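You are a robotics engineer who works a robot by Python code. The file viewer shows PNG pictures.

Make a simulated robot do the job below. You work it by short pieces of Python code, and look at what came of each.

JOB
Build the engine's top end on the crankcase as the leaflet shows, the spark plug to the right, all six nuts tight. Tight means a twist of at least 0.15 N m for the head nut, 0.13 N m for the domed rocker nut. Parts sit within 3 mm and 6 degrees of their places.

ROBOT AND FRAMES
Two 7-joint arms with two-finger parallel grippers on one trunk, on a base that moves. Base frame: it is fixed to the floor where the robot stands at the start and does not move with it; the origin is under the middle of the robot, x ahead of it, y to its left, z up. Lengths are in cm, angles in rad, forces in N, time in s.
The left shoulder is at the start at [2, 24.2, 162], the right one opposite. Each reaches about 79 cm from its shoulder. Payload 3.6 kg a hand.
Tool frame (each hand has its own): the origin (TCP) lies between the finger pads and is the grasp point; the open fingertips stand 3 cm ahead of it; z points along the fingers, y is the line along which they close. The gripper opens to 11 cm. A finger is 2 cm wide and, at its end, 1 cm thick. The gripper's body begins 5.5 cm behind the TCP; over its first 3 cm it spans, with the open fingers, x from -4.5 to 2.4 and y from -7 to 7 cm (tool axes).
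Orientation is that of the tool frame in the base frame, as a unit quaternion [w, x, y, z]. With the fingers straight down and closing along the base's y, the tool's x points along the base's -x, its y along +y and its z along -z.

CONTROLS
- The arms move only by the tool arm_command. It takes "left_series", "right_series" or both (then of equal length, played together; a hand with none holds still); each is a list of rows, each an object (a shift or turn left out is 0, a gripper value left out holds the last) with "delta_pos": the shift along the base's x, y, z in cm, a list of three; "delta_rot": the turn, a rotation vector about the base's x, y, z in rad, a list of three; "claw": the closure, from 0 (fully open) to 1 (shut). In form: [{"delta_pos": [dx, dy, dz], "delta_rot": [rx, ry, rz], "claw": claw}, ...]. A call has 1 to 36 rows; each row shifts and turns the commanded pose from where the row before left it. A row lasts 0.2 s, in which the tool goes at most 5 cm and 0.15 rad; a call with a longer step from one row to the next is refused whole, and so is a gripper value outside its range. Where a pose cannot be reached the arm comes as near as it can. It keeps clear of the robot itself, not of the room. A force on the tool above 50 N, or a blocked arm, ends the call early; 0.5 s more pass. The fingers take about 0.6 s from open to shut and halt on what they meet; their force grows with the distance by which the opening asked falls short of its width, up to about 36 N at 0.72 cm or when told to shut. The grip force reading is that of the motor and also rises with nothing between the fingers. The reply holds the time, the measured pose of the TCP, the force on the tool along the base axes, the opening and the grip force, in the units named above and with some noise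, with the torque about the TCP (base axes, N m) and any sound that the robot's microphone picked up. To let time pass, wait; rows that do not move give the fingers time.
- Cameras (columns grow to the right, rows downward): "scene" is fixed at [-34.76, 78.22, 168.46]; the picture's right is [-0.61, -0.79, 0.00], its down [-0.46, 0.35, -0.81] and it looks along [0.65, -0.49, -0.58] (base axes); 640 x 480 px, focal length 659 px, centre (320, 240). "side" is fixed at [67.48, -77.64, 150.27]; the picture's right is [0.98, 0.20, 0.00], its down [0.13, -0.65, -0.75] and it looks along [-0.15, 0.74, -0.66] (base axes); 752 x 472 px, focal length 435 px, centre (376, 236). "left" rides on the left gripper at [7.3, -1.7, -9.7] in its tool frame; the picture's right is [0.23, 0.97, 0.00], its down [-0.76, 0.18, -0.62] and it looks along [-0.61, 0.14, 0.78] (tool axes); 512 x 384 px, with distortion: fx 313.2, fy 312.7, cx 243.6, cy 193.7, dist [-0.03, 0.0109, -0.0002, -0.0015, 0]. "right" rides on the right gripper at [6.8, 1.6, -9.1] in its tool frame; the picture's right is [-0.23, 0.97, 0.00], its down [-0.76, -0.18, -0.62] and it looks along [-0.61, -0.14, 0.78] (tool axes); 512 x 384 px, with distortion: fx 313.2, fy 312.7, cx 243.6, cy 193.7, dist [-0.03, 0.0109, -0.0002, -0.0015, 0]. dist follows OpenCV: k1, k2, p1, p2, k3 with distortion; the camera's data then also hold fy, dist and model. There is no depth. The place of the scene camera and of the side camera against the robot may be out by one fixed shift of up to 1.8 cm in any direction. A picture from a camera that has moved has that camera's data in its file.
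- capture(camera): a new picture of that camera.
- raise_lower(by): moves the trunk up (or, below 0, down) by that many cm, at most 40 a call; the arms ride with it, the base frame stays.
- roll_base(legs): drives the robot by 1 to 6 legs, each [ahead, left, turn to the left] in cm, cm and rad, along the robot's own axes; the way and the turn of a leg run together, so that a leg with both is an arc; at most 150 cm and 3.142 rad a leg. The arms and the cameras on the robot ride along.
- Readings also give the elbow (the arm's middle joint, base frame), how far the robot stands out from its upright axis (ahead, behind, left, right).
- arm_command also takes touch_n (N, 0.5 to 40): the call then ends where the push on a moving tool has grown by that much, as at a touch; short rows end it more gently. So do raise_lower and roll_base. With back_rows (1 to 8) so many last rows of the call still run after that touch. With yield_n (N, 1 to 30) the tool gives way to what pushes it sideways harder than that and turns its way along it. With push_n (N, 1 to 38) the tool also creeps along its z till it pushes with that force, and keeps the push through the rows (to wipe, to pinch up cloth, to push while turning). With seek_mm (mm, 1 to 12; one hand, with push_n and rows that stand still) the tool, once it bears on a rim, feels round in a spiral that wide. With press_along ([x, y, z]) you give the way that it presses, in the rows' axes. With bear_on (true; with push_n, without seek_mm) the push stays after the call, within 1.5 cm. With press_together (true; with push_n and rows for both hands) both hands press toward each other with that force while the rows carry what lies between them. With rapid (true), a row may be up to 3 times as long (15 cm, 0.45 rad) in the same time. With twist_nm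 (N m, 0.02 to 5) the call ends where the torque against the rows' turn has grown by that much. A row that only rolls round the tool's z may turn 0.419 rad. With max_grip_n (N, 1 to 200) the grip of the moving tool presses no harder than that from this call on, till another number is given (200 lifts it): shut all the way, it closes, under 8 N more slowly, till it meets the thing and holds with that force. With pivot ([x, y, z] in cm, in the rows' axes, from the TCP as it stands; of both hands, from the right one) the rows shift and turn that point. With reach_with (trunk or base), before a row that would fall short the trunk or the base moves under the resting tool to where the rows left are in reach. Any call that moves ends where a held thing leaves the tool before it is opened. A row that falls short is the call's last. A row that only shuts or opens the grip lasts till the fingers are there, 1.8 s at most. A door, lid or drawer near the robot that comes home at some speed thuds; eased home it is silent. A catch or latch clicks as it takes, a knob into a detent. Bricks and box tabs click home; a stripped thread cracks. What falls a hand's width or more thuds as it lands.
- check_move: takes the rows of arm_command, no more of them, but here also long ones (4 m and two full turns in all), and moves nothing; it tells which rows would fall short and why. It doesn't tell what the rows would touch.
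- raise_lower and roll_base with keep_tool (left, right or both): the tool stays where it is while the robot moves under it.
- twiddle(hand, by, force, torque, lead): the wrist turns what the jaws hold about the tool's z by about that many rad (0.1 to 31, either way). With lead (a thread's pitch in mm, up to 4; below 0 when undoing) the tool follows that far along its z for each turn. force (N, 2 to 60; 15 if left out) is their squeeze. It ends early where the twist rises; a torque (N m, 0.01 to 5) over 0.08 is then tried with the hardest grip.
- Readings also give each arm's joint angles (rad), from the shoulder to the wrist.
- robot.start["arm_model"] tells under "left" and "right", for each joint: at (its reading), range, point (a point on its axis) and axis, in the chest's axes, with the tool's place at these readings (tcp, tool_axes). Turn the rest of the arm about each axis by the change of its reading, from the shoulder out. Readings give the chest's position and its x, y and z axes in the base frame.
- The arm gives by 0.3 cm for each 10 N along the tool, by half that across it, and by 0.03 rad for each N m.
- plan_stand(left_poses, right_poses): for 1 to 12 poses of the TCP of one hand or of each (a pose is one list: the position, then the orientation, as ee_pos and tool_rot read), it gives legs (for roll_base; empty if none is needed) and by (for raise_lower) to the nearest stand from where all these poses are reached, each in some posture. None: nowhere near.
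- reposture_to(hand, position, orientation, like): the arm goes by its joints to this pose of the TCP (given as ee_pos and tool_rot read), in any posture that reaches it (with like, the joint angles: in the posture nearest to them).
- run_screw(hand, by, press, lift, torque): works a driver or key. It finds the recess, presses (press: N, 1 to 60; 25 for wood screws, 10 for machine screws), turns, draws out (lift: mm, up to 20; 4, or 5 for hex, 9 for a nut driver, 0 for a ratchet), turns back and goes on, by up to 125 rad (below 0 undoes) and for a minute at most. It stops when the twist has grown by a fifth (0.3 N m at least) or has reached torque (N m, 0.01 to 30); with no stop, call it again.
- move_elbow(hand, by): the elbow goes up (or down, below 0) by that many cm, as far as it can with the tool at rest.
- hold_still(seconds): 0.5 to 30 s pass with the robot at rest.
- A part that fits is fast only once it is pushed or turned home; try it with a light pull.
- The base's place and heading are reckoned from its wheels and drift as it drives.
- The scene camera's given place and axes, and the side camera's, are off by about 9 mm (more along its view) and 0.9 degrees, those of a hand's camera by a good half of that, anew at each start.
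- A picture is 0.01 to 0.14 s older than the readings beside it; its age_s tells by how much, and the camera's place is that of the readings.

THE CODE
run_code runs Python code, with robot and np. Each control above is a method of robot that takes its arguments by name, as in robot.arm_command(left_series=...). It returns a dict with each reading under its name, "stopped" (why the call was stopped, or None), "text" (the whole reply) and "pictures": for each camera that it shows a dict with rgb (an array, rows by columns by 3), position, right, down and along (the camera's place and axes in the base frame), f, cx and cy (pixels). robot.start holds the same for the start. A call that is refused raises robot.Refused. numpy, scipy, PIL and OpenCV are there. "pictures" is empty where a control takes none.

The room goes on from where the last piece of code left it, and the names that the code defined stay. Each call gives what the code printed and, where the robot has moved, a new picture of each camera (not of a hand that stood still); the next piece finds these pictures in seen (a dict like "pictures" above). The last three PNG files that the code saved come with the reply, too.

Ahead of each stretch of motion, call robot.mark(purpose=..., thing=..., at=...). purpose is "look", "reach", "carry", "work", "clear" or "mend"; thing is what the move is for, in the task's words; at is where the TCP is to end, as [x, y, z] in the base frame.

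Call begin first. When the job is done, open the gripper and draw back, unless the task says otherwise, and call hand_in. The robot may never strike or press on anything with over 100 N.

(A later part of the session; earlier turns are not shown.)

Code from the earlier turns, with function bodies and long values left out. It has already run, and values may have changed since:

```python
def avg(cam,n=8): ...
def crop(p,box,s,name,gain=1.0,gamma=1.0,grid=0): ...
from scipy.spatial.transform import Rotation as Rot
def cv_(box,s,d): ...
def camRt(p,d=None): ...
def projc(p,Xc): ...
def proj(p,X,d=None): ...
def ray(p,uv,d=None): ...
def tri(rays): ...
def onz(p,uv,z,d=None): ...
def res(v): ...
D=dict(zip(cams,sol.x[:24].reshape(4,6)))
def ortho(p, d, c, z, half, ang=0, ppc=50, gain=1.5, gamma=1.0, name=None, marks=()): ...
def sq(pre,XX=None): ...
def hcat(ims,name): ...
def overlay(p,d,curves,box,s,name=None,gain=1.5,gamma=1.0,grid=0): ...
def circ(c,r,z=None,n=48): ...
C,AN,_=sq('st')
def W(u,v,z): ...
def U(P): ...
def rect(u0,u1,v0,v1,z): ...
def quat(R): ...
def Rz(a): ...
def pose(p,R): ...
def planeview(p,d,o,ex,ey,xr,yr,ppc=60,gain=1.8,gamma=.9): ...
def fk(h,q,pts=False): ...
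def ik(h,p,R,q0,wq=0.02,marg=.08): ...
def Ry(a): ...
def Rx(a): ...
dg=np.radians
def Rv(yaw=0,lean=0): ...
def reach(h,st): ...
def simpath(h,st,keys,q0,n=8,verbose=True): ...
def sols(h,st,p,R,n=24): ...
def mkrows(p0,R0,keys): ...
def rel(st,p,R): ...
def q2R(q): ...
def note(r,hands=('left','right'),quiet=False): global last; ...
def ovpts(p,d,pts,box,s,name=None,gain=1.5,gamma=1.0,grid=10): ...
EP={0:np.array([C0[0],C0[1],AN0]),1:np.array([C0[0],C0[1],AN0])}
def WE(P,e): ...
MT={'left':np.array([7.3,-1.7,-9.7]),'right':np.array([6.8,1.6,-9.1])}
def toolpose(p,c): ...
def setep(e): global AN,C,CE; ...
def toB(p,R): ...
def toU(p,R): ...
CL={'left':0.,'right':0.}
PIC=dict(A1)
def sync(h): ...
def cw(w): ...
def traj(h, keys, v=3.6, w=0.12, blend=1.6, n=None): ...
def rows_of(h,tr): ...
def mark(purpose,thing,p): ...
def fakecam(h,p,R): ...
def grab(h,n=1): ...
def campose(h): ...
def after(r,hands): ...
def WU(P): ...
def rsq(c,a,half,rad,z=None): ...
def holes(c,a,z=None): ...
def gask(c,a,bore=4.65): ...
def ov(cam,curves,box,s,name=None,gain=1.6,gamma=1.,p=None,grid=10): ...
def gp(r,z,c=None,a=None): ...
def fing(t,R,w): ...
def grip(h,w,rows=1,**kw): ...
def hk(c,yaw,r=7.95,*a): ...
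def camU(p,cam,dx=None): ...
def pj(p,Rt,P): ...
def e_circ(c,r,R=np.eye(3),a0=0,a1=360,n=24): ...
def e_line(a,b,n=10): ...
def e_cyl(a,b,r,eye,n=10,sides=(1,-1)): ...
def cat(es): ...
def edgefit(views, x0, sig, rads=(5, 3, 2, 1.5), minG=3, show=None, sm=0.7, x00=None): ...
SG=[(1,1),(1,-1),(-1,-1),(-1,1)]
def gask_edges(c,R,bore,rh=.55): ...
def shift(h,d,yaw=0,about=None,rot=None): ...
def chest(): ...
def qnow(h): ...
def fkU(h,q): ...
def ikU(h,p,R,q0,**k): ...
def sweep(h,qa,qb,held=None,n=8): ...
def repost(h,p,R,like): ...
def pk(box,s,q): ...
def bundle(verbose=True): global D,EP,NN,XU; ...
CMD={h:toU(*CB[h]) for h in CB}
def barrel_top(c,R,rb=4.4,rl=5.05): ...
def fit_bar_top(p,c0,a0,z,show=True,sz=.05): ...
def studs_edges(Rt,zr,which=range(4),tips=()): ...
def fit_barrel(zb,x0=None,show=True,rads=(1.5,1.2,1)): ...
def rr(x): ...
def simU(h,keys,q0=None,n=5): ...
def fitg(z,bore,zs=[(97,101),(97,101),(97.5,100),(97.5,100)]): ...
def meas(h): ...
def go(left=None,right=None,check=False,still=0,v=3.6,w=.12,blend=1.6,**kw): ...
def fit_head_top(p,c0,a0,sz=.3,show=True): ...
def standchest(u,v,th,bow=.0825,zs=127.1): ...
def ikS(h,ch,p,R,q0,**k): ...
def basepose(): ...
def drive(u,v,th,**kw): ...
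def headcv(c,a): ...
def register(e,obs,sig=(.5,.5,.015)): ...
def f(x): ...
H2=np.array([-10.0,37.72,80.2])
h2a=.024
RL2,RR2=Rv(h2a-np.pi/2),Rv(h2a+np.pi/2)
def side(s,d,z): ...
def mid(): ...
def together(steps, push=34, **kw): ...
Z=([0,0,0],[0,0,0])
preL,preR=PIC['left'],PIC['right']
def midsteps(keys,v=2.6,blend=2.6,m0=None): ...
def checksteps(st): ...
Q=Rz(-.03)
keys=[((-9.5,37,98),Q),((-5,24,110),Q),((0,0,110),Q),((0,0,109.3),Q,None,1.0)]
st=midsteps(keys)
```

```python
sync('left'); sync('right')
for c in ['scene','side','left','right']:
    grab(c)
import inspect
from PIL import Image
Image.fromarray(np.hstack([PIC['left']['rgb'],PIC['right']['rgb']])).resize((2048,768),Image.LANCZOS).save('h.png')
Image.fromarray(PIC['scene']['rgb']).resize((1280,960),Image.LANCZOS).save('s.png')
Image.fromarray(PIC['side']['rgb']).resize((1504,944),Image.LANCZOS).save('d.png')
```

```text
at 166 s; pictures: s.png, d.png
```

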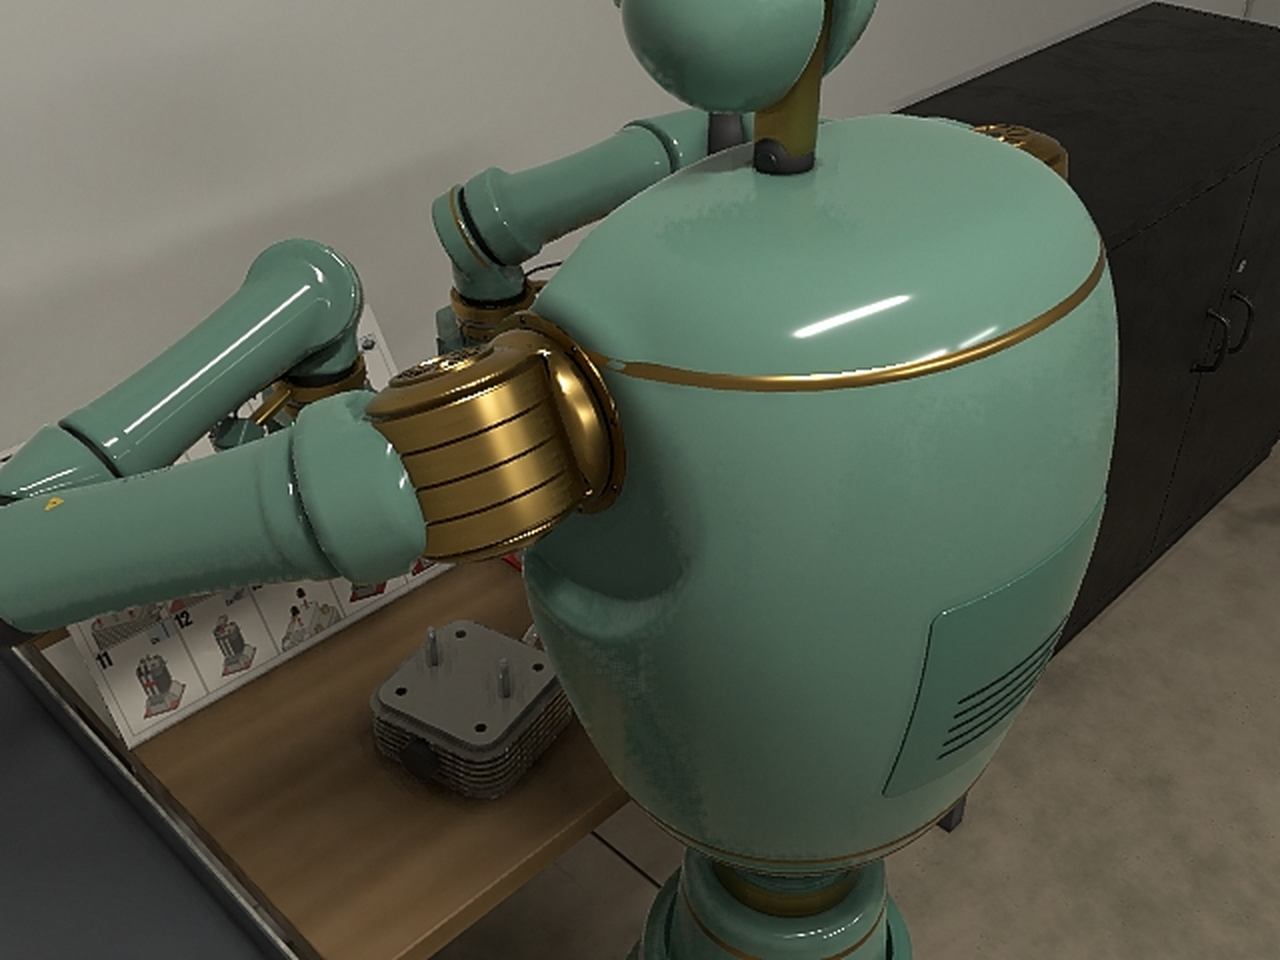

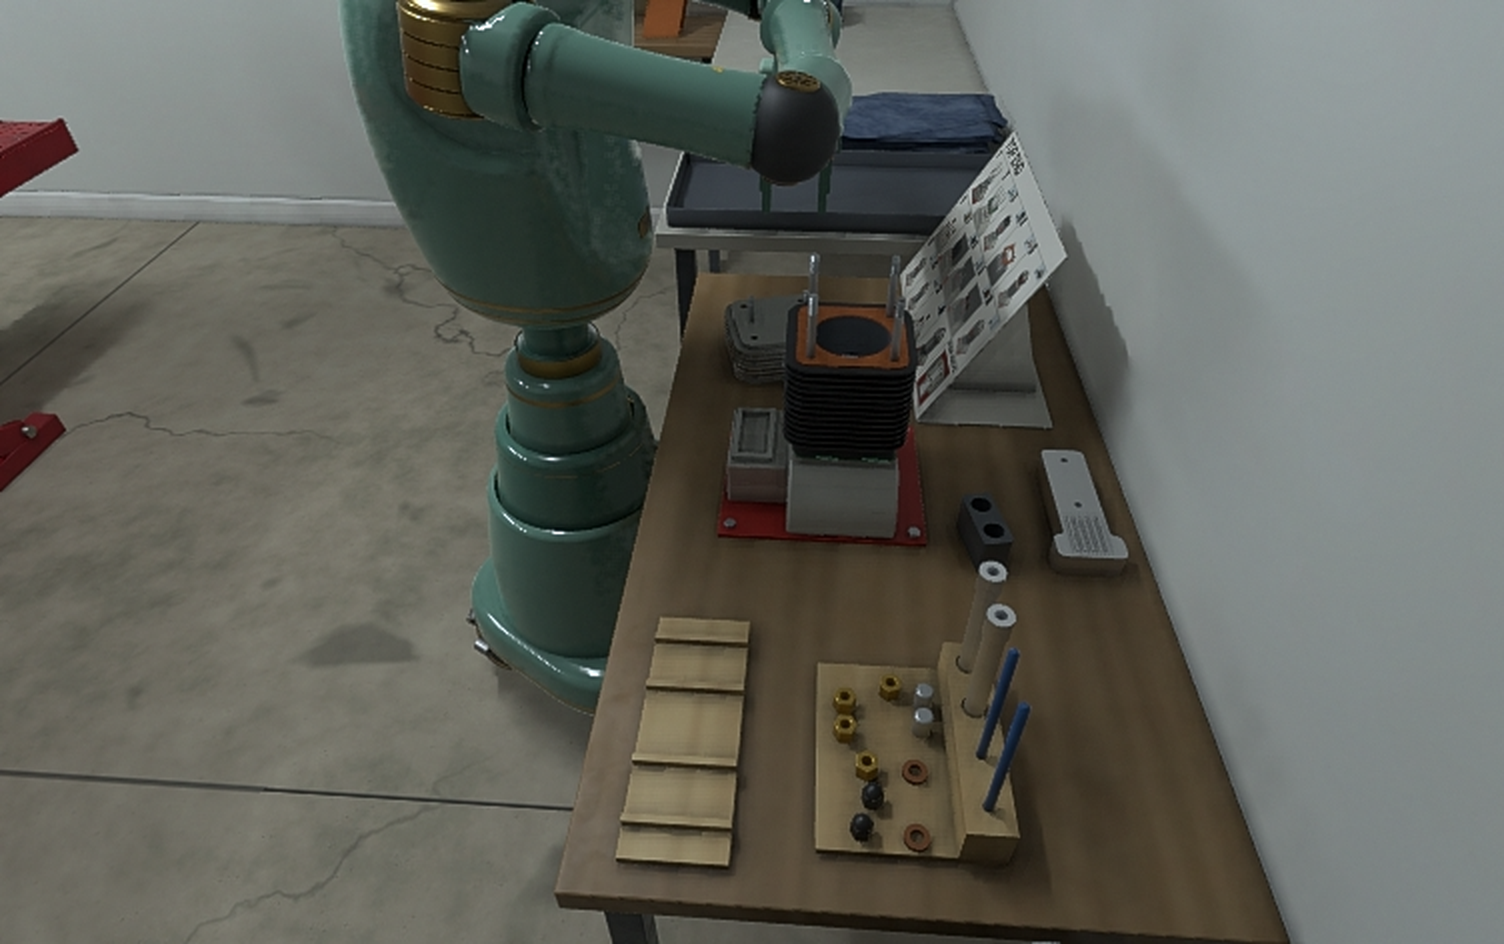

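```python
for h in ['left','right']: grab(h,6)
Image.fromarray(np.hstack([PIC['left']['rgb'],PIC['right']['rgb']])).resize((2048,768),Image.LANCZOS).convert('RGB').save('hh.png')
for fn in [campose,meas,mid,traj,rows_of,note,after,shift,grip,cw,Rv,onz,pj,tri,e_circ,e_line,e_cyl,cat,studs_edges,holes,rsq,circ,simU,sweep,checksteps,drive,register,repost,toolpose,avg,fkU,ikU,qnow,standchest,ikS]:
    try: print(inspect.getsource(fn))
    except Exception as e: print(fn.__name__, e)
print(H2,h2a,AN,EP,D)
```

```text
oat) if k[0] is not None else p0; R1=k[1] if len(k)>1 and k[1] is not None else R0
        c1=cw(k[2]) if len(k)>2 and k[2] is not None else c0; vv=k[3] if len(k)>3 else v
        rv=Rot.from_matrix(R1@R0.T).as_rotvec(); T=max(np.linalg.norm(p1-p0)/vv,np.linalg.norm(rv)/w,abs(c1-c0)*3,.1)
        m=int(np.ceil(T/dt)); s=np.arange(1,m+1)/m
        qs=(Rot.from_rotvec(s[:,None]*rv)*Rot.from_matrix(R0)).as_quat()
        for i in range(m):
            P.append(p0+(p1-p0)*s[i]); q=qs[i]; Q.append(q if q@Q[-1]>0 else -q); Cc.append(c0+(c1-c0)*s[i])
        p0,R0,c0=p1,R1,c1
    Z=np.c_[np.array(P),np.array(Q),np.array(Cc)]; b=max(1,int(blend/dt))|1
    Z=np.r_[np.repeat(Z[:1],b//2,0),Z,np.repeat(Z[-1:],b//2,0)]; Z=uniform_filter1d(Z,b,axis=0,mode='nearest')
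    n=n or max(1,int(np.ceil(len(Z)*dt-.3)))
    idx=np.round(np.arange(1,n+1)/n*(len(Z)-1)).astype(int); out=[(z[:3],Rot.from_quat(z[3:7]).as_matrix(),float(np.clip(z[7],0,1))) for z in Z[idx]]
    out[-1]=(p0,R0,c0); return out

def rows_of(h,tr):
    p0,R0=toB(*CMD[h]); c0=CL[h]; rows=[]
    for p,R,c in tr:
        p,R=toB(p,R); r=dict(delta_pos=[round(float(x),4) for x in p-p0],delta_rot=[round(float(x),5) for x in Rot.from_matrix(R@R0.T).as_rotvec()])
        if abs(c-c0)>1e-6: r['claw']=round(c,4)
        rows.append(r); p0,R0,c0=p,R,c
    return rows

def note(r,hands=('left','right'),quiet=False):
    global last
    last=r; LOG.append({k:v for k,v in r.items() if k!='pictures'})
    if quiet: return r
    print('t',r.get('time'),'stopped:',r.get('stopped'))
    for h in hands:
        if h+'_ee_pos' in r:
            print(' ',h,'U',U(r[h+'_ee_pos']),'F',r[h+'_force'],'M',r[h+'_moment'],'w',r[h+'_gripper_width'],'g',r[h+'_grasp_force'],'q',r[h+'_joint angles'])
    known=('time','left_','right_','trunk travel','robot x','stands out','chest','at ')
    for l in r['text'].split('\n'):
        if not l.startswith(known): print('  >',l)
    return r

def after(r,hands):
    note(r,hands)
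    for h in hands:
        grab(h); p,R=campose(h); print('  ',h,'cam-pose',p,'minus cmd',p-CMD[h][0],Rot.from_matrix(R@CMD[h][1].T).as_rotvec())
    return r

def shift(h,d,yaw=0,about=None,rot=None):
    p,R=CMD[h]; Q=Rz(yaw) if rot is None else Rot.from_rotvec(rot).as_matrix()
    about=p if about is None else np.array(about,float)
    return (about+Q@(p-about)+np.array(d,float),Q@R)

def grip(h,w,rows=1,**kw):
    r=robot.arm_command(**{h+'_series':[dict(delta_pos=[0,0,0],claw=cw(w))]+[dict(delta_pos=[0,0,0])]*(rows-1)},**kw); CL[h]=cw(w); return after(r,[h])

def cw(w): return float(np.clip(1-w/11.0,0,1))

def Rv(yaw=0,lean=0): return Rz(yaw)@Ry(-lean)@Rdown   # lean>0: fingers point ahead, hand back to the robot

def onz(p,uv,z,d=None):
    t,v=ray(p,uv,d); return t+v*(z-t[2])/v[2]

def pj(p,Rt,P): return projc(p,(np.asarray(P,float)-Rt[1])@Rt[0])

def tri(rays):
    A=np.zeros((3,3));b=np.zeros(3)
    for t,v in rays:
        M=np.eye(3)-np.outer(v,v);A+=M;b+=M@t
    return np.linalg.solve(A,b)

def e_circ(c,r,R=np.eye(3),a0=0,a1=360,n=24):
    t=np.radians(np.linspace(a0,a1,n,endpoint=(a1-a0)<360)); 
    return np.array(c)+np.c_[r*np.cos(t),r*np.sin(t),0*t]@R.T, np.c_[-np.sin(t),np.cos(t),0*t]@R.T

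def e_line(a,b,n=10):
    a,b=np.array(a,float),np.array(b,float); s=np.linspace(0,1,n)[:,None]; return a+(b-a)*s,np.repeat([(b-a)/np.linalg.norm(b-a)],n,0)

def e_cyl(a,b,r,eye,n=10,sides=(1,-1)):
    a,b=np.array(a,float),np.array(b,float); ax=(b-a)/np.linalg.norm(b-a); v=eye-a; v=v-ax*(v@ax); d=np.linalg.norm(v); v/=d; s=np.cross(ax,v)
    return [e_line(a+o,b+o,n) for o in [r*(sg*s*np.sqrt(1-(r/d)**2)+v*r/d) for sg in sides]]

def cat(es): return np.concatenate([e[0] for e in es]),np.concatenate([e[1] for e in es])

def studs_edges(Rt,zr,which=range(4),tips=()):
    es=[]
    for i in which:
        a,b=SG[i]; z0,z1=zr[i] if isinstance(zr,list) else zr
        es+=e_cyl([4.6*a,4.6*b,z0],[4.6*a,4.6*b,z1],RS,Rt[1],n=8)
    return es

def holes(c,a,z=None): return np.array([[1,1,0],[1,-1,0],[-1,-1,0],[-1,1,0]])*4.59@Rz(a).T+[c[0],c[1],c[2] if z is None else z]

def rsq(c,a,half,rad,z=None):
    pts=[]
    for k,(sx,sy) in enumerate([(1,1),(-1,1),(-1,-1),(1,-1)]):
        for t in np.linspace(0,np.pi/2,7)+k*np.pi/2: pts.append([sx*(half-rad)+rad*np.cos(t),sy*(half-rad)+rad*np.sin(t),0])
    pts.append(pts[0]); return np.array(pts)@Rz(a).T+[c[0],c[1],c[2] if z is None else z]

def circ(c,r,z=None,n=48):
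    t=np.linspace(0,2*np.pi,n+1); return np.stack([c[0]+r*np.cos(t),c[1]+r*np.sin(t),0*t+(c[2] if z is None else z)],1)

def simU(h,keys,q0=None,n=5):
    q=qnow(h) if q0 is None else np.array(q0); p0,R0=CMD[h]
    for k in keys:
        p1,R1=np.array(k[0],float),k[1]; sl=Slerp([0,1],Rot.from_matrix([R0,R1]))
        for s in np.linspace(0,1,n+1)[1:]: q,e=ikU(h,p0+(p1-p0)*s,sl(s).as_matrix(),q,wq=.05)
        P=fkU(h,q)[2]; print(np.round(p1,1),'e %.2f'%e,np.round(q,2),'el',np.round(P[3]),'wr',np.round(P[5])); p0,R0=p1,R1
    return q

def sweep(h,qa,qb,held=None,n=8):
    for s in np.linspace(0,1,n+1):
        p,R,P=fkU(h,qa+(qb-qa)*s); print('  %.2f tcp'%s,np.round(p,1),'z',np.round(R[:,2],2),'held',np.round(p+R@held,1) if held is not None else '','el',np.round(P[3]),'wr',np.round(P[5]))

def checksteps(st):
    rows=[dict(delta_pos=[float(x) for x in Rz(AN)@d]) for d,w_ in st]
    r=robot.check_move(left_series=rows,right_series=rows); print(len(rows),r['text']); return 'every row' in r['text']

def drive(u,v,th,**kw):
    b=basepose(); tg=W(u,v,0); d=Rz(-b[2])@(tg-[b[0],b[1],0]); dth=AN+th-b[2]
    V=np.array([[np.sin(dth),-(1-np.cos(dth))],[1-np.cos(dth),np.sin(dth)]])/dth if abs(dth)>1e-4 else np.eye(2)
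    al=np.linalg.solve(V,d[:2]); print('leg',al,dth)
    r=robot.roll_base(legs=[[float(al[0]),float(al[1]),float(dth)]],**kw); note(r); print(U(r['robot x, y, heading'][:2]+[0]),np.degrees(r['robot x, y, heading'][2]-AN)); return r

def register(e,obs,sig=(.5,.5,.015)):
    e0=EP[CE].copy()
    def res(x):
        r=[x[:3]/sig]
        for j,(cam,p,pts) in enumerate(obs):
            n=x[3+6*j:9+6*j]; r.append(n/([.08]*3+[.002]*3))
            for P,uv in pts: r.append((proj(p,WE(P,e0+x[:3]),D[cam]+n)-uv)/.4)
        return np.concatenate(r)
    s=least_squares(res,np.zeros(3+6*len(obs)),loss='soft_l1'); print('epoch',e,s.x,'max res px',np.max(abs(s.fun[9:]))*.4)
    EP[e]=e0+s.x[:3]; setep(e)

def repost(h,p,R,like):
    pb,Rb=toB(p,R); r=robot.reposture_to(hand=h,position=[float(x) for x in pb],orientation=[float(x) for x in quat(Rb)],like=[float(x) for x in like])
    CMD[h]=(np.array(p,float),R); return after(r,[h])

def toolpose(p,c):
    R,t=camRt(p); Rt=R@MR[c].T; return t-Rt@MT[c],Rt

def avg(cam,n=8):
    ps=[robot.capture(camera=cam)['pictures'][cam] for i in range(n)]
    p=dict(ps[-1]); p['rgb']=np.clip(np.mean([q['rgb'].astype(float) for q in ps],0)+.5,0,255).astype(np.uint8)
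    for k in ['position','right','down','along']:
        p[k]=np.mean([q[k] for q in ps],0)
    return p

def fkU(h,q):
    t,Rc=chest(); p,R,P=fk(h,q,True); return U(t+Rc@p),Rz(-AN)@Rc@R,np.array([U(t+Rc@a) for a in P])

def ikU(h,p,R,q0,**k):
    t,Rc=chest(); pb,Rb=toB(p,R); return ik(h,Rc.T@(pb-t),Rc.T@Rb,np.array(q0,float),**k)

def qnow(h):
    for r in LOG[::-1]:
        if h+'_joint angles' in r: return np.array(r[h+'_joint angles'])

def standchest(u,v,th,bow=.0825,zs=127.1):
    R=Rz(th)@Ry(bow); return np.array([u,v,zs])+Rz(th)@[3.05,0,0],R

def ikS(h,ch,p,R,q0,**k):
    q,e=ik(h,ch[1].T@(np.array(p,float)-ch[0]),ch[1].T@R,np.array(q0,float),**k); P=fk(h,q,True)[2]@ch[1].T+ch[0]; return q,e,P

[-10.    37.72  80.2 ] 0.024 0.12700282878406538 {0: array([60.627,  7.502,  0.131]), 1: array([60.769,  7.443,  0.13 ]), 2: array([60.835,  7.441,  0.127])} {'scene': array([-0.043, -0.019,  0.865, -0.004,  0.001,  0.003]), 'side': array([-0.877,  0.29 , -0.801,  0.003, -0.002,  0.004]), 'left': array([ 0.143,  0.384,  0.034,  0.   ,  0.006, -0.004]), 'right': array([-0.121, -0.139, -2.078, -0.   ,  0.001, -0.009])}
at 166 s; pictures: none, as the robot has not moved
```

```python
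crop(PIC['left'],(0,0,512,384),2.5,'l.png',1.5,.9,20); crop(PIC['right'],(0,0,512,384),2.5,'r.png',1.5,.9,20)
for h,pts in (('left',[(159.5,80.5),(244.5,79),(245.5,152.5),(173,153.5)]),('right',[(222.5,96.5),(298,57.5),(257.5,157.5)])):
    for uv in pts: print(h,uv,U(onz(PIC[h],uv,80.2,D[h])))
print(CMD)
```

```text
left (159.5, 80.5) [-15.038  33.239  80.2  ]
left (244.5, 79) [-6.131 35.478 80.2  ]
left (245.5, 152.5) [-3.892 26.594 80.2  ]
left (173, 153.5) [-12.733  24.387  80.2  ]
right (222.5, 96.5) [-4.063 26.321 80.2  ]
right (298, 57.5) [-12.968  23.99   80.2  ]
right (257.5, 157.5) [-6.33  35.196 80.2  ]
{'left': (array([ -7.489,  39.192, 104.315]), array([[ 0.005,  1.   , -0.002],
       [ 1.   , -0.005,  0.007],
       [ 0.007, -0.002, -1.   ]])), 'right': (array([ -7.645,  21.948, 104.253]), array([[-0.005, -1.   , -0.001],
       [-1.   ,  0.005, -0.002],
       [ 0.002,  0.001, -1.   ]])), 'mid': (array([-9.765, 37.684, 79.46 ]), array([[1., 0., 0.],
       [0., 1., 0.],
       [0., 0., 1.]]))}
at 166 s; pictures: l.png, r.png
```

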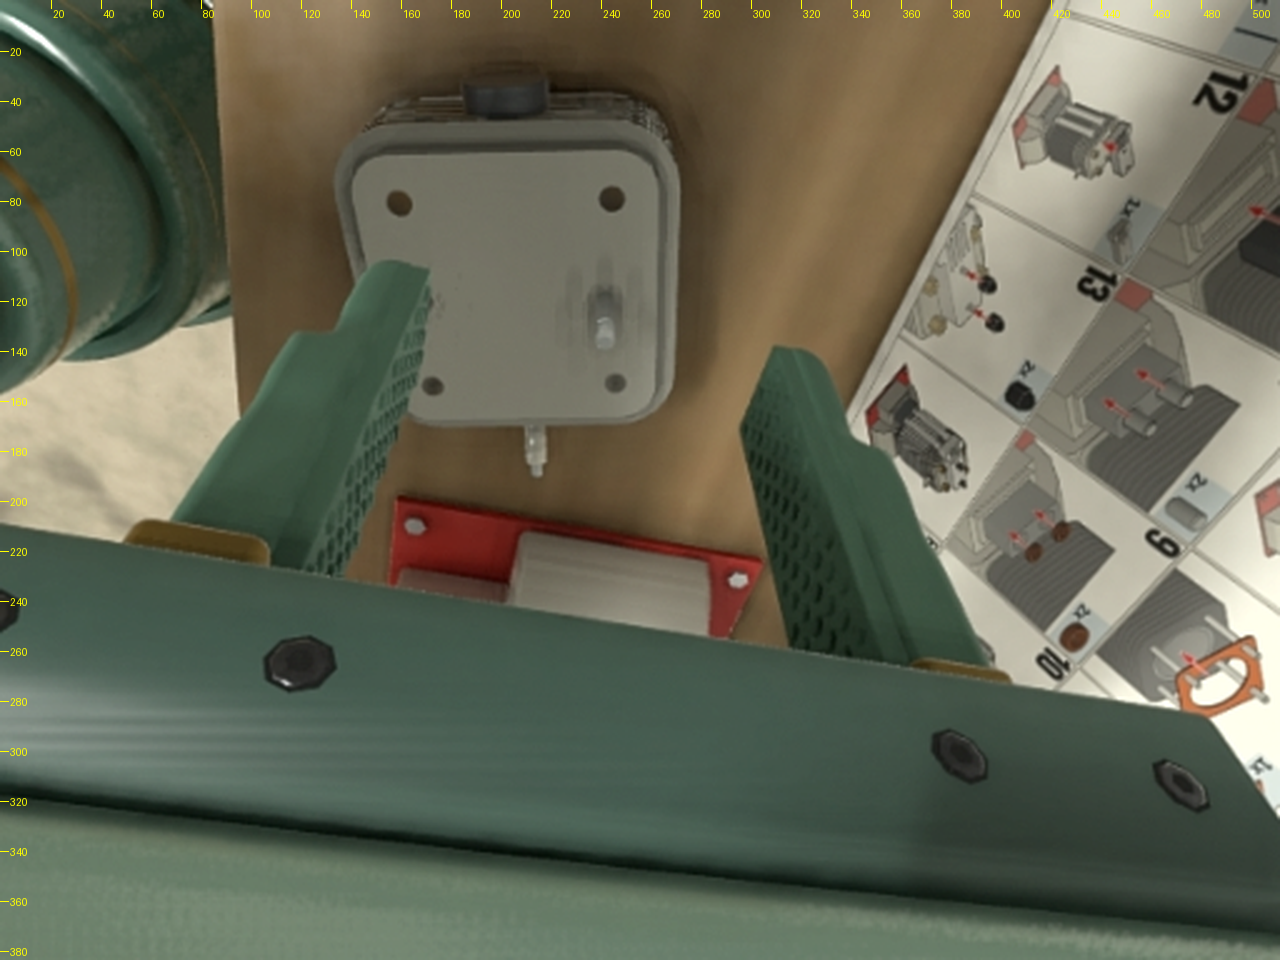

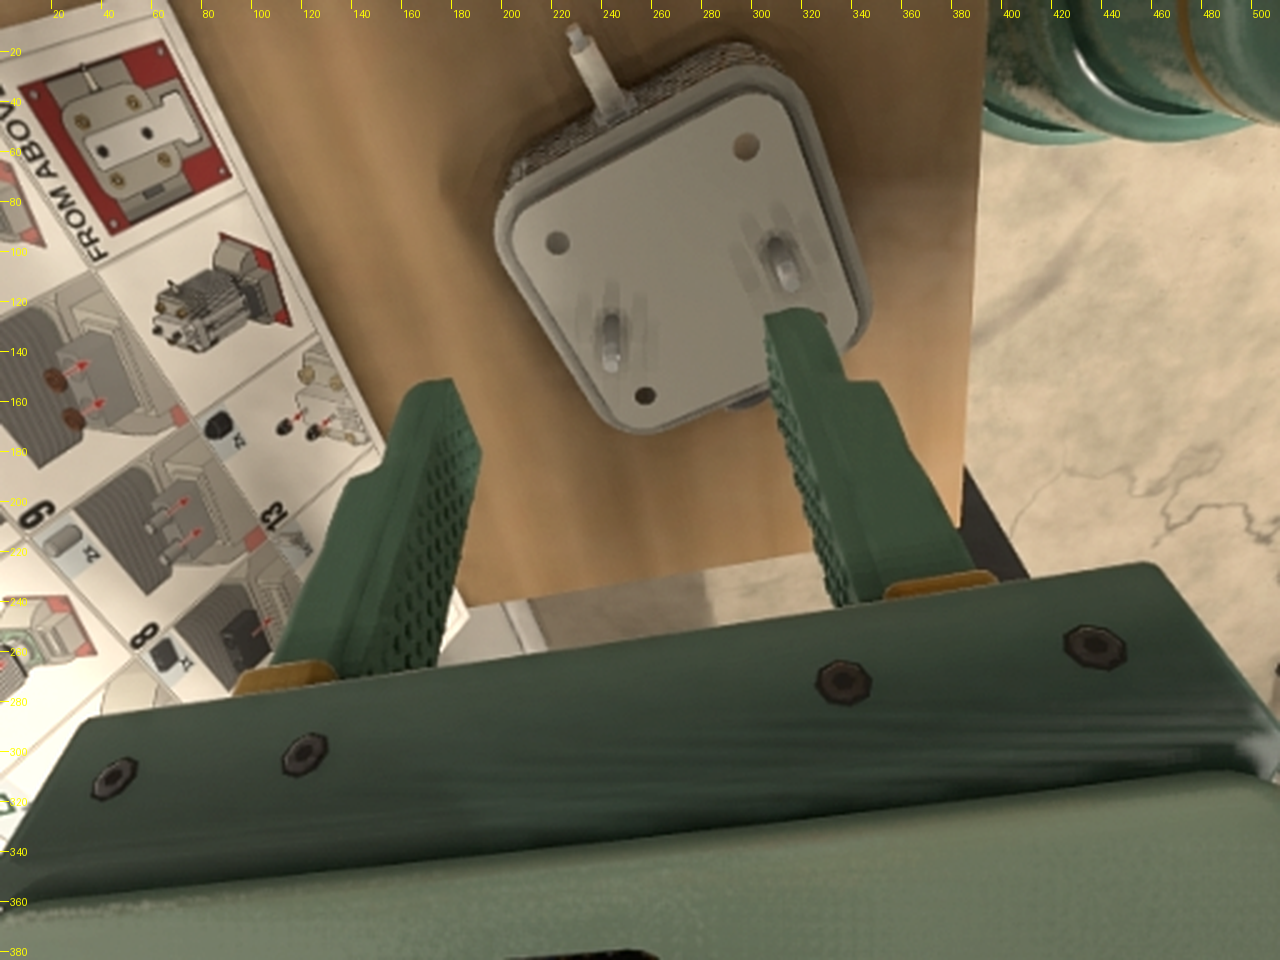

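```python
def fit_head2(c0,a0,sz=.05,show=True,cams=('left','right'),srot=.003):
    def mk(h):
        p=PIC[h]
        def f(x):
            Rt=camU(p,h); c=x[:3]; R=Rot.from_rotvec([x[3],x[4],0]).as_matrix()@Rz(x[5])
            es=[e_circ(c+R@[4.6*a,4.6*b,0],x[6],R,n=16) for a,b in SG]
            return (Rt,)+cat(es)
        return (p,f)
    return edgefit([mk(h) for h in cams],[c0[0],c0[1],c0[2],0,0,a0,.55],[.4,.4,sz,srot,srot,.03,.03],rads=(4,3,2,1.5),minG=3)
for cams in (('left',),('right',)):
    print(cams,fit_head2([-9.5,29.85,80.2],dg(14.3),cams=cams,sz=.2)[0])
for h in ('left','right'): print(h,[np.round(j['range'],2).tolist() for j in robot.start['arm_model'][h]['joints']] if 'joints' in robot.start['arm_model'][h] else robot.start['arm_model'][h].keys())
H2=np.array([-9.5,29.85,80.2]); h2a=dg(14.3)
def segd(a,b,p):
    e=b-a; s=np.clip((p-a)@e/(e@e),0,1); return np.linalg.norm(a+s*e-p)
for st in [(-41.9,22.4,dg(-2.8)),(-42,21.6,dg(14.3)),(-42,26,dg(14.3)),(-42,26,dg(8))]:
    ch=standchest(*st); print(st)
    for h,s in (('left',1),('right',-1)):
        q={'left':np.array([0.394,0.869,-1.044,1.913,1.175,-1.58,-0.096]),'right':np.array([0.929,-0.056,-1.714,1.3,1.344,-1.583,0.326])}[h]
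        for it in range(3): q,e,P=ikS(h,ch,side(s,8.63,78.2),Rv(h2a-s*np.pi/2),q,wq=.05)
        print(' ',h,'e %.2f'%e,np.round(q,2),'el',np.round(P[3]),'wr',np.round(P[5]),'stud d %.1f'%segd(P[3],P[5],np.array([-4.6,4.6,104])))
```

```text
fit: n 64 med|r| 0.08 px
('left',) [-9.457 29.859 80.187  0.001 -0.001  0.25   0.541]
fit: n 55 med|r| 0.08 px
('right',) [-9.656 29.676 80.188 -0.    -0.     0.251  0.549]
left dict_keys(['at', 'range', 'point', 'axis', 'slides', 'tcp', 'tool_axes'])
right dict_keys(['at', 'range', 'point', 'axis', 'slides', 'tcp', 'tool_axes'])
(-41.9, 22.4, np.float64(-0.048869219055841226))
  left e 0.00 [ 0.38  0.66 -1.08  1.92  1.12 -1.78  0.34] el [-26.  63. 102.] wr [-12.  38.  97.] stud d 35.0
  right e 0.00 [ 0.97  0.15 -1.72  1.45  1.35 -1.53  0.03] el [-14.  -5. 107.] wr [-7. 21. 97.] stud d 7.0
(-42, 21.6, np.float64(0.24958208303518914))
  left e 0.00 [ 0.57  0.4  -1.21  1.7   1.18 -1.84  0.14] el [-31.  59. 101.] wr [-12.  38.  97.] stud d 35.0
  right e 0.00 [ 0.95  0.44 -1.71  1.7   1.29 -1.5   0.28] el [ -7.  -6. 108.] wr [-7. 21. 97.] stud d 2.6
(-42, 26, np.float64(0.24958208303518914))
  left e 0.00 [ 0.53  0.27 -1.2   1.65  1.13 -1.91  0.2 ] el [-31.  60. 100.] wr [-12.  38.  97.] stud d 35.0
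  right e 0.00 [ 0.94  0.58 -1.72  1.8   1.25 -1.47  0.25] el [ -8.  -5. 109.] wr [-7. 21. 97.] stud d 2.9
(-42, 26, np.float64(0.13962634015954636))
  left e 0.00 [ 0.58  0.41 -1.28  1.74  1.17 -1.83  0.32] el [-27.  62. 101.] wr [-12.  38.  97.] stud d 35.0
  right e 0.00 [ 0.96  0.46 -1.72  1.7   1.29 -1.49  0.16] el [-10.  -5. 108.] wr [-7. 21. 97.] stud d 4.5
at 166 s; pictures: none, as the robot has not moved
```

```python
for h in ('left','right'): print(h,np.round(robot.start['arm_model'][h]['range'],2).tolist())
import re
hist=[k for k in globals() if k.startswith('_i')]
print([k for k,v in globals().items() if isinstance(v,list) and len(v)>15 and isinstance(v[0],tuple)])
for k,v in list(globals().items()):
    if isinstance(v,list) and len(v)>15 and isinstance(v[0],tuple) and len(v[0])==2:
        try: print(k,np.round(np.cumsum([a for a,b in v],0)+[-9.765,37.684,79.46],1).tolist())
        except Exception as e: pass
RL2=Rv(h2a-np.pi/2); RR2=Rv(h2a+np.pi/2)
simU('right',[(side(-1,9.0,86),RR2),(side(-1,9.0,78.2),RR2)])
simU('left',[(side(1,9.0,86),RL2),(side(1,9.0,78.2),RL2)])
```

```text
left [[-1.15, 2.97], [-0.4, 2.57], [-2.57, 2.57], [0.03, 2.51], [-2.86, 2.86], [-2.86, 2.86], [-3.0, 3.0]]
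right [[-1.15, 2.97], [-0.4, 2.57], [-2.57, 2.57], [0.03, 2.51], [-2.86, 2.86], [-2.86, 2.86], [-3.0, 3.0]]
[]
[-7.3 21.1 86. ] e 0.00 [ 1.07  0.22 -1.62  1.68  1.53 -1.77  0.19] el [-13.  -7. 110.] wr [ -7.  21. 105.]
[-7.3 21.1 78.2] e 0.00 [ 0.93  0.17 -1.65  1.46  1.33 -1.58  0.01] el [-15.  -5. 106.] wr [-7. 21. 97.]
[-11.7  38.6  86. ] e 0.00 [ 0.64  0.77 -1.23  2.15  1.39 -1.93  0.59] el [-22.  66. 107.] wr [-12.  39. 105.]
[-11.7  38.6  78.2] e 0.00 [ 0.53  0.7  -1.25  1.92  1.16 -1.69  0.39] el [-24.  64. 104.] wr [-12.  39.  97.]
at 166 s; pictures: none, as the robot has not moved
```

```python
mark('mend','head (fell on the table): take it again with both hands',side(1,9.1,85.5))
HL=np.array([-9.46,29.86,80.2]); HR=np.array([-9.62,29.70,80.2])
def side2(c,s,d,z): p=c+Rz(h2a)@[0,s*d,0]; p[2]=z; return p
r=go(left=[(side2(HL,1,9.1,85.5),RL2)],right=[(side2(HR,-1,9.1,85.5),RR2)],v=3.0,still=1)
print(U(r['right_elbow']),U(r['left_elbow']))
for h in MT: grab(h,4)
for cams in (('left',),('right',)):
    print(cams,fit_head2([-9.5,29.8,80.2],dg(14.3),cams=cams,sz=.2)[0])
```

```text
t 168.6 stopped: None
  left U [-11.924  38.661  85.42 ] F [-0.8, 0.5, -0.2] M [-0.01, 0.0, 0.0] w 6.11 g 0.0 q [0.606, 0.768, -1.21, 2.14, 1.372, -1.929, 0.572]
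  right U [-7.421 20.787 85.35 ] F [-0.1, 0.2, 0.4] M [0.0, -0.02, 0.02] w 6.05 g 0.1 q [1.025, 0.232, -1.59, 1.681, 1.497, -1.787, 0.178]
  > left joints allow a turn about the tool's z of: [3.665, -2.443]
  > right joints allow a turn about the tool's z of: [2.793, -3.142]
  > stops so far: 1, the hardest at 63 N
   left cam-pose [-11.87   38.625  85.297] minus cmd [-0.162 -0.053 -0.203] [ 0.003  0.001 -0.001]
   right cam-pose [-7.496 20.612 85.392] minus cmd [-0.124 -0.27  -0.108] [ 0.002 -0.001  0.   ]
[-13.606  -6.964 108.57 ] [-22.303  65.542 106.37 ]
fit: n 25 med|r| 0.21 px
('left',) [-9.485 29.779 79.779  0.003 -0.001  0.228  0.564]
fit: n 39 med|r| 0.47 px
('right',) [-9.537 29.87  79.985 -0.001  0.002  0.257  0.623]
at 169 s; pictures: scene, right, left, side
```

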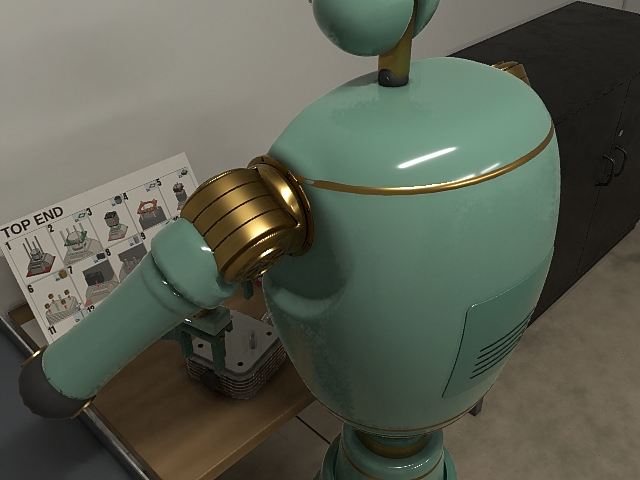

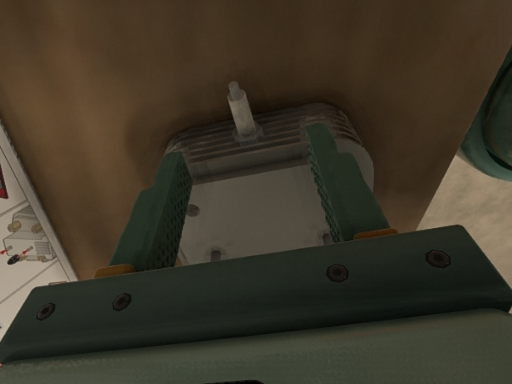

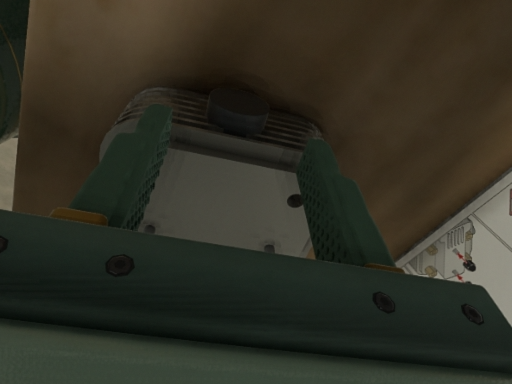

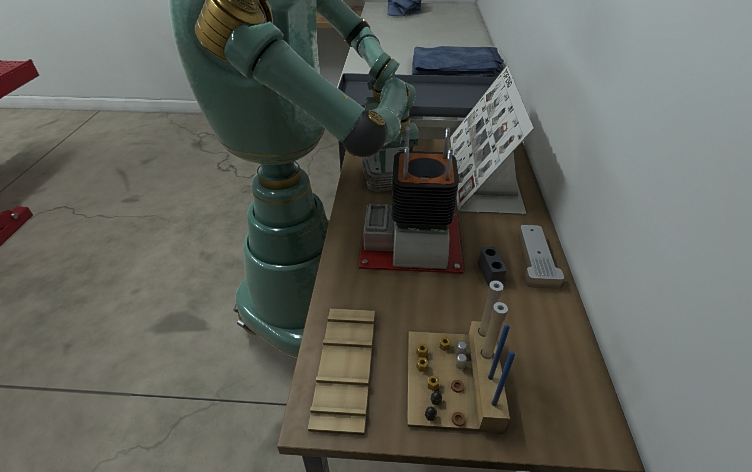

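```python
grab('side',6)
P=fkU('right',qnow('right'))[2]
cv=[np.array([P[3],P[5]]),np.array([[-4.6,4.6,96.6],[-4.6,4.6,104]])]
for s in (.3,.5,.7):
    c=P[3]+(P[5]-P[3])*s; ax=(P[5]-P[3]); ax/=np.linalg.norm(ax); e1=np.cross(ax,[0,0,1]); e1/=np.linalg.norm(e1); e2=np.cross(ax,e1); t=np.linspace(0,2*np.pi,40)
    cv.append(c+4*(np.outer(np.cos(t),e1)+np.outer(np.sin(t),e2)))
ov('side',cv,(320,60,480,220),6,'a.png',gain=1.5)
```

```text
at 169 s; pictures: a.png
```

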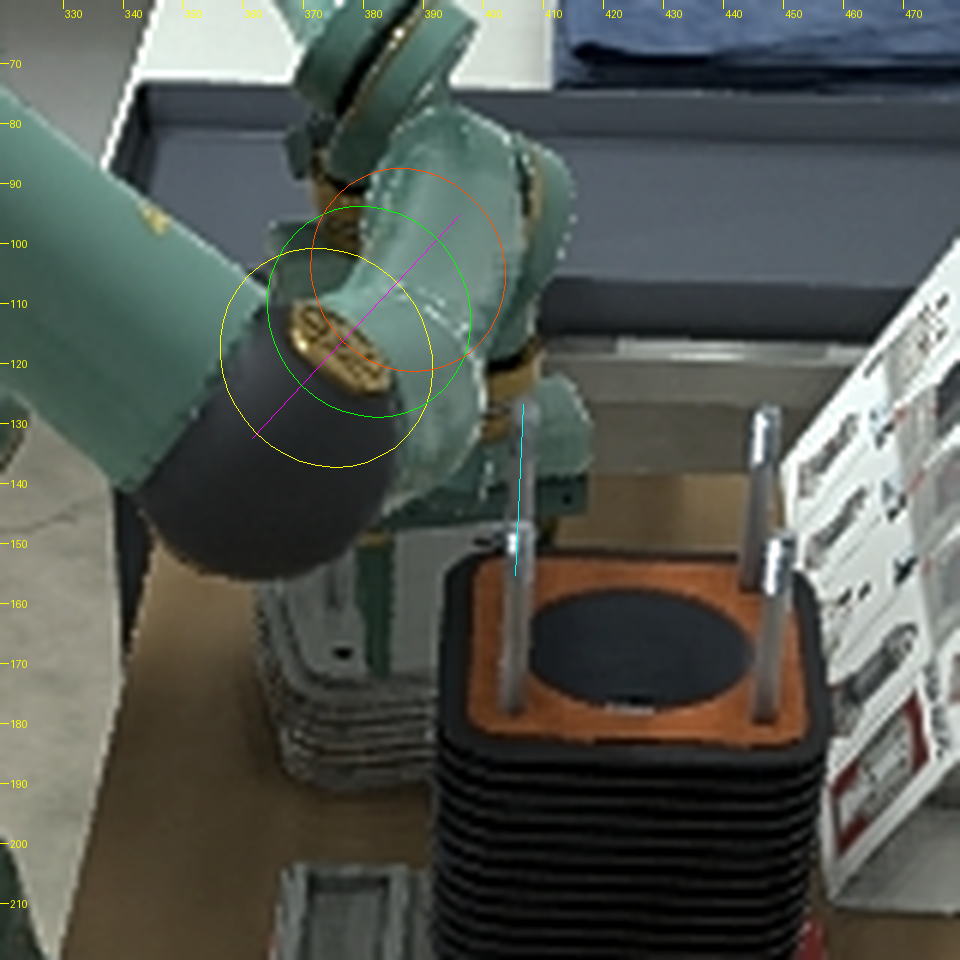

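```python
mark('mend','head: hands down to its two sides',side(1,8.85,78.2))
r=go(left=[(side2(HL,1,9.0,79.5)+[.12,0,0],RL2),(side2(HL,1,8.8,78.25)+[.12,0,0],RL2)],right=[(side2(HR,-1,8.9,79.5)+[.1,0,0],RR2),(side2(HR,-1,8.7,78.25)+[.1,0,0],RR2)],v=1.6,blend=1,still=1)
print(U(r['right_elbow']),U(r['left_elbow']))
for h in MT: print(h,Rz(-h2a)@(campose(h)[0]-H2))
grab('side',3); crop(PIC['side'],(320,60,480,220),5,'a.png',1.5)
```

```text
t 170.3 stopped: None
  left U [-11.775  38.329  78.32 ] F [-0.7, 1.8, -0.5] M [-0.04, 0.06, 0.02] w 6.11 g 0.0 q [0.513, 0.693, -1.234, 1.922, 1.155, -1.714, 0.391]
  right U [-7.27  21.181 78.32 ] F [0.3, -1.4, 1.1] M [0.01, -0.01, -0.01] w 6.05 g 0.0 q [0.906, 0.171, -1.611, 1.457, 1.319, -1.607, 0.003]
  > left joints allow a turn about the tool's z of: [3.665, -3.316]
  > right joints allow a turn about the tool's z of: [3.316, -2.967]
  > stops so far: 1, the hardest at 63 N
   left cam-pose [-11.777  38.228  78.325] minus cmd [-0.263 -0.159  0.075] [ 0.002  0.    -0.002]
   right cam-pose [-7.249 21.003 78.237] minus cmd [ 0.122 -0.267 -0.013] [ 0.001 -0.003 -0.001]
[-15.72   -5.595 105.54 ] [-23.694  63.804 103.98 ]
left [-0.137  8.681 -1.875]
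right [-0.004 -9.129 -1.963]
at 170 s; pictures: scene, right, left, side, a.png
```

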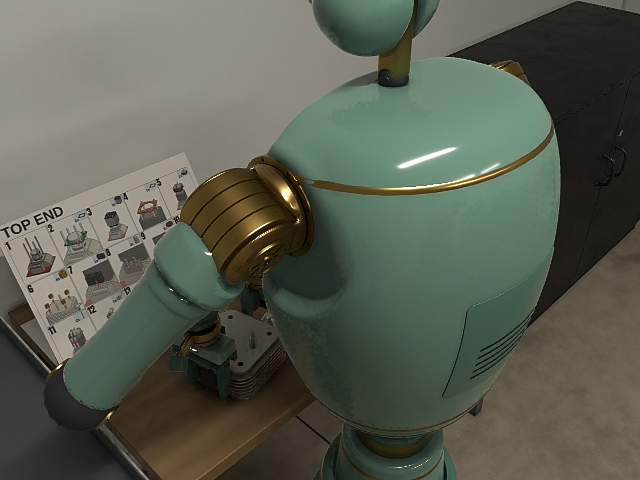

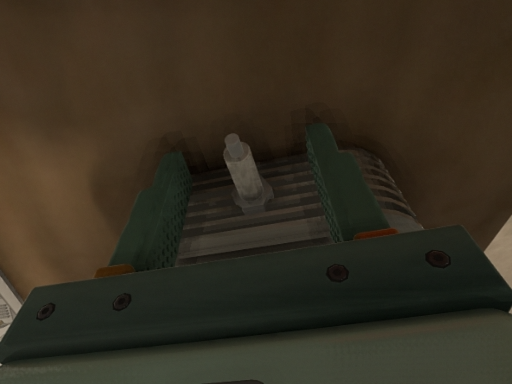

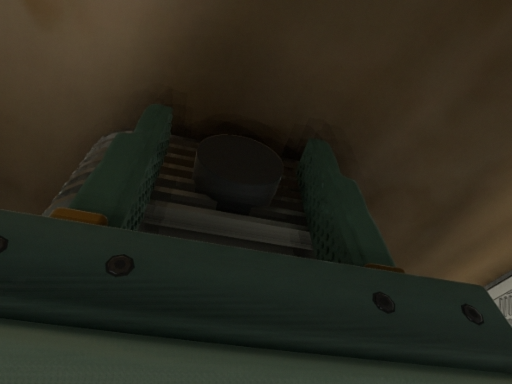

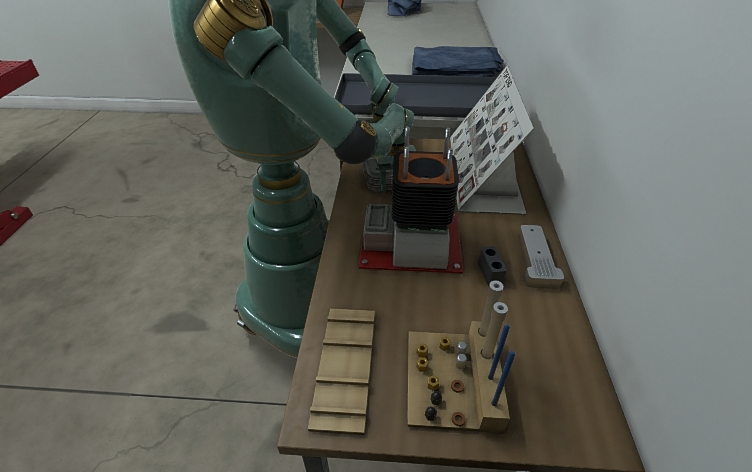

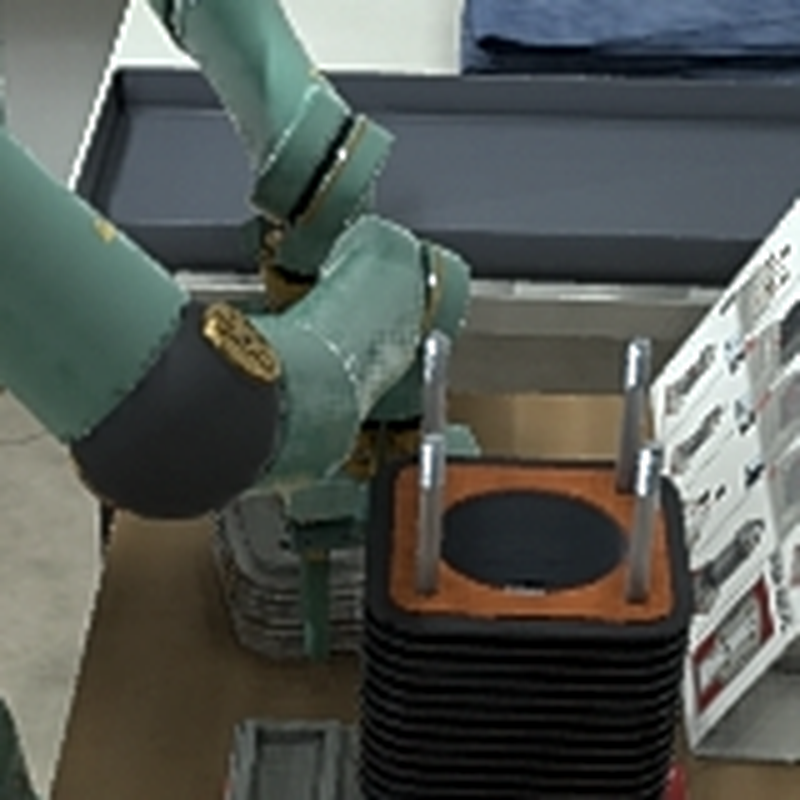

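```python
mark('carry','head: squeeze and ease it off the table',mid()+[0,0,1.4])
G0={h:grab(h,4) for h in MT}
up=lambda d:(np.array([0,0,d]),np.zeros(3))
r=together([Z]*7+[up(.35)]*4+[Z]*3,push=24)
for h in MT: print(h,r[h+'_mean force'])
G1={h:PIC[h] for h in MT}
hcat([crop(G0['right'],(130,90,400,280),2.4,None,2.2),crop(G1['right'],(130,90,400,280),2.4,None,2.2)],'a.png')
hcat([crop(G0['left'],(90,90,360,280),2.4,None,2.6),crop(G1['left'],(90,90,360,280),2.4,None,2.6)],'b.png')
```

```text
t 173.3 stopped: None
  left U [-11.65   38.122  79.01 ] F [-8.7, 21.5, -12.7] M [-0.07, -0.02, -0.05] w 6.15 g 0.1 q [0.529, 0.688, -1.236, 1.939, 1.187, -1.766, 0.424]
  right U [-7.316 21.217 78.98 ] F [8.6, -22.9, -13.0] M [0.11, -0.01, 0.18] w 6.04 g 0.3 q [0.918, 0.169, -1.611, 1.48, 1.339, -1.648, 0.038]
  > left joints allow a turn about the tool's z of: [3.665, -3.142]
  > right joints allow a turn about the tool's z of: [3.316, -2.967]
  > stops so far: 1, the hardest at 63 N
   left cam [-11.735  38.037  79.053] rot [0.015 0.005 0.246] F_uvz [ -5.907  22.429 -12.7  ]
   right cam [-7.175 21.129 79.039] rot [-0.014 -0.004  0.248] F_uvz [  5.63  -23.805 -13.   ]
left [-8.55, 22.08, -12.46]
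right [8.51, -22.2, -12.11]
at 173 s; pictures: scene, right, left, side, a.png, b.png
```

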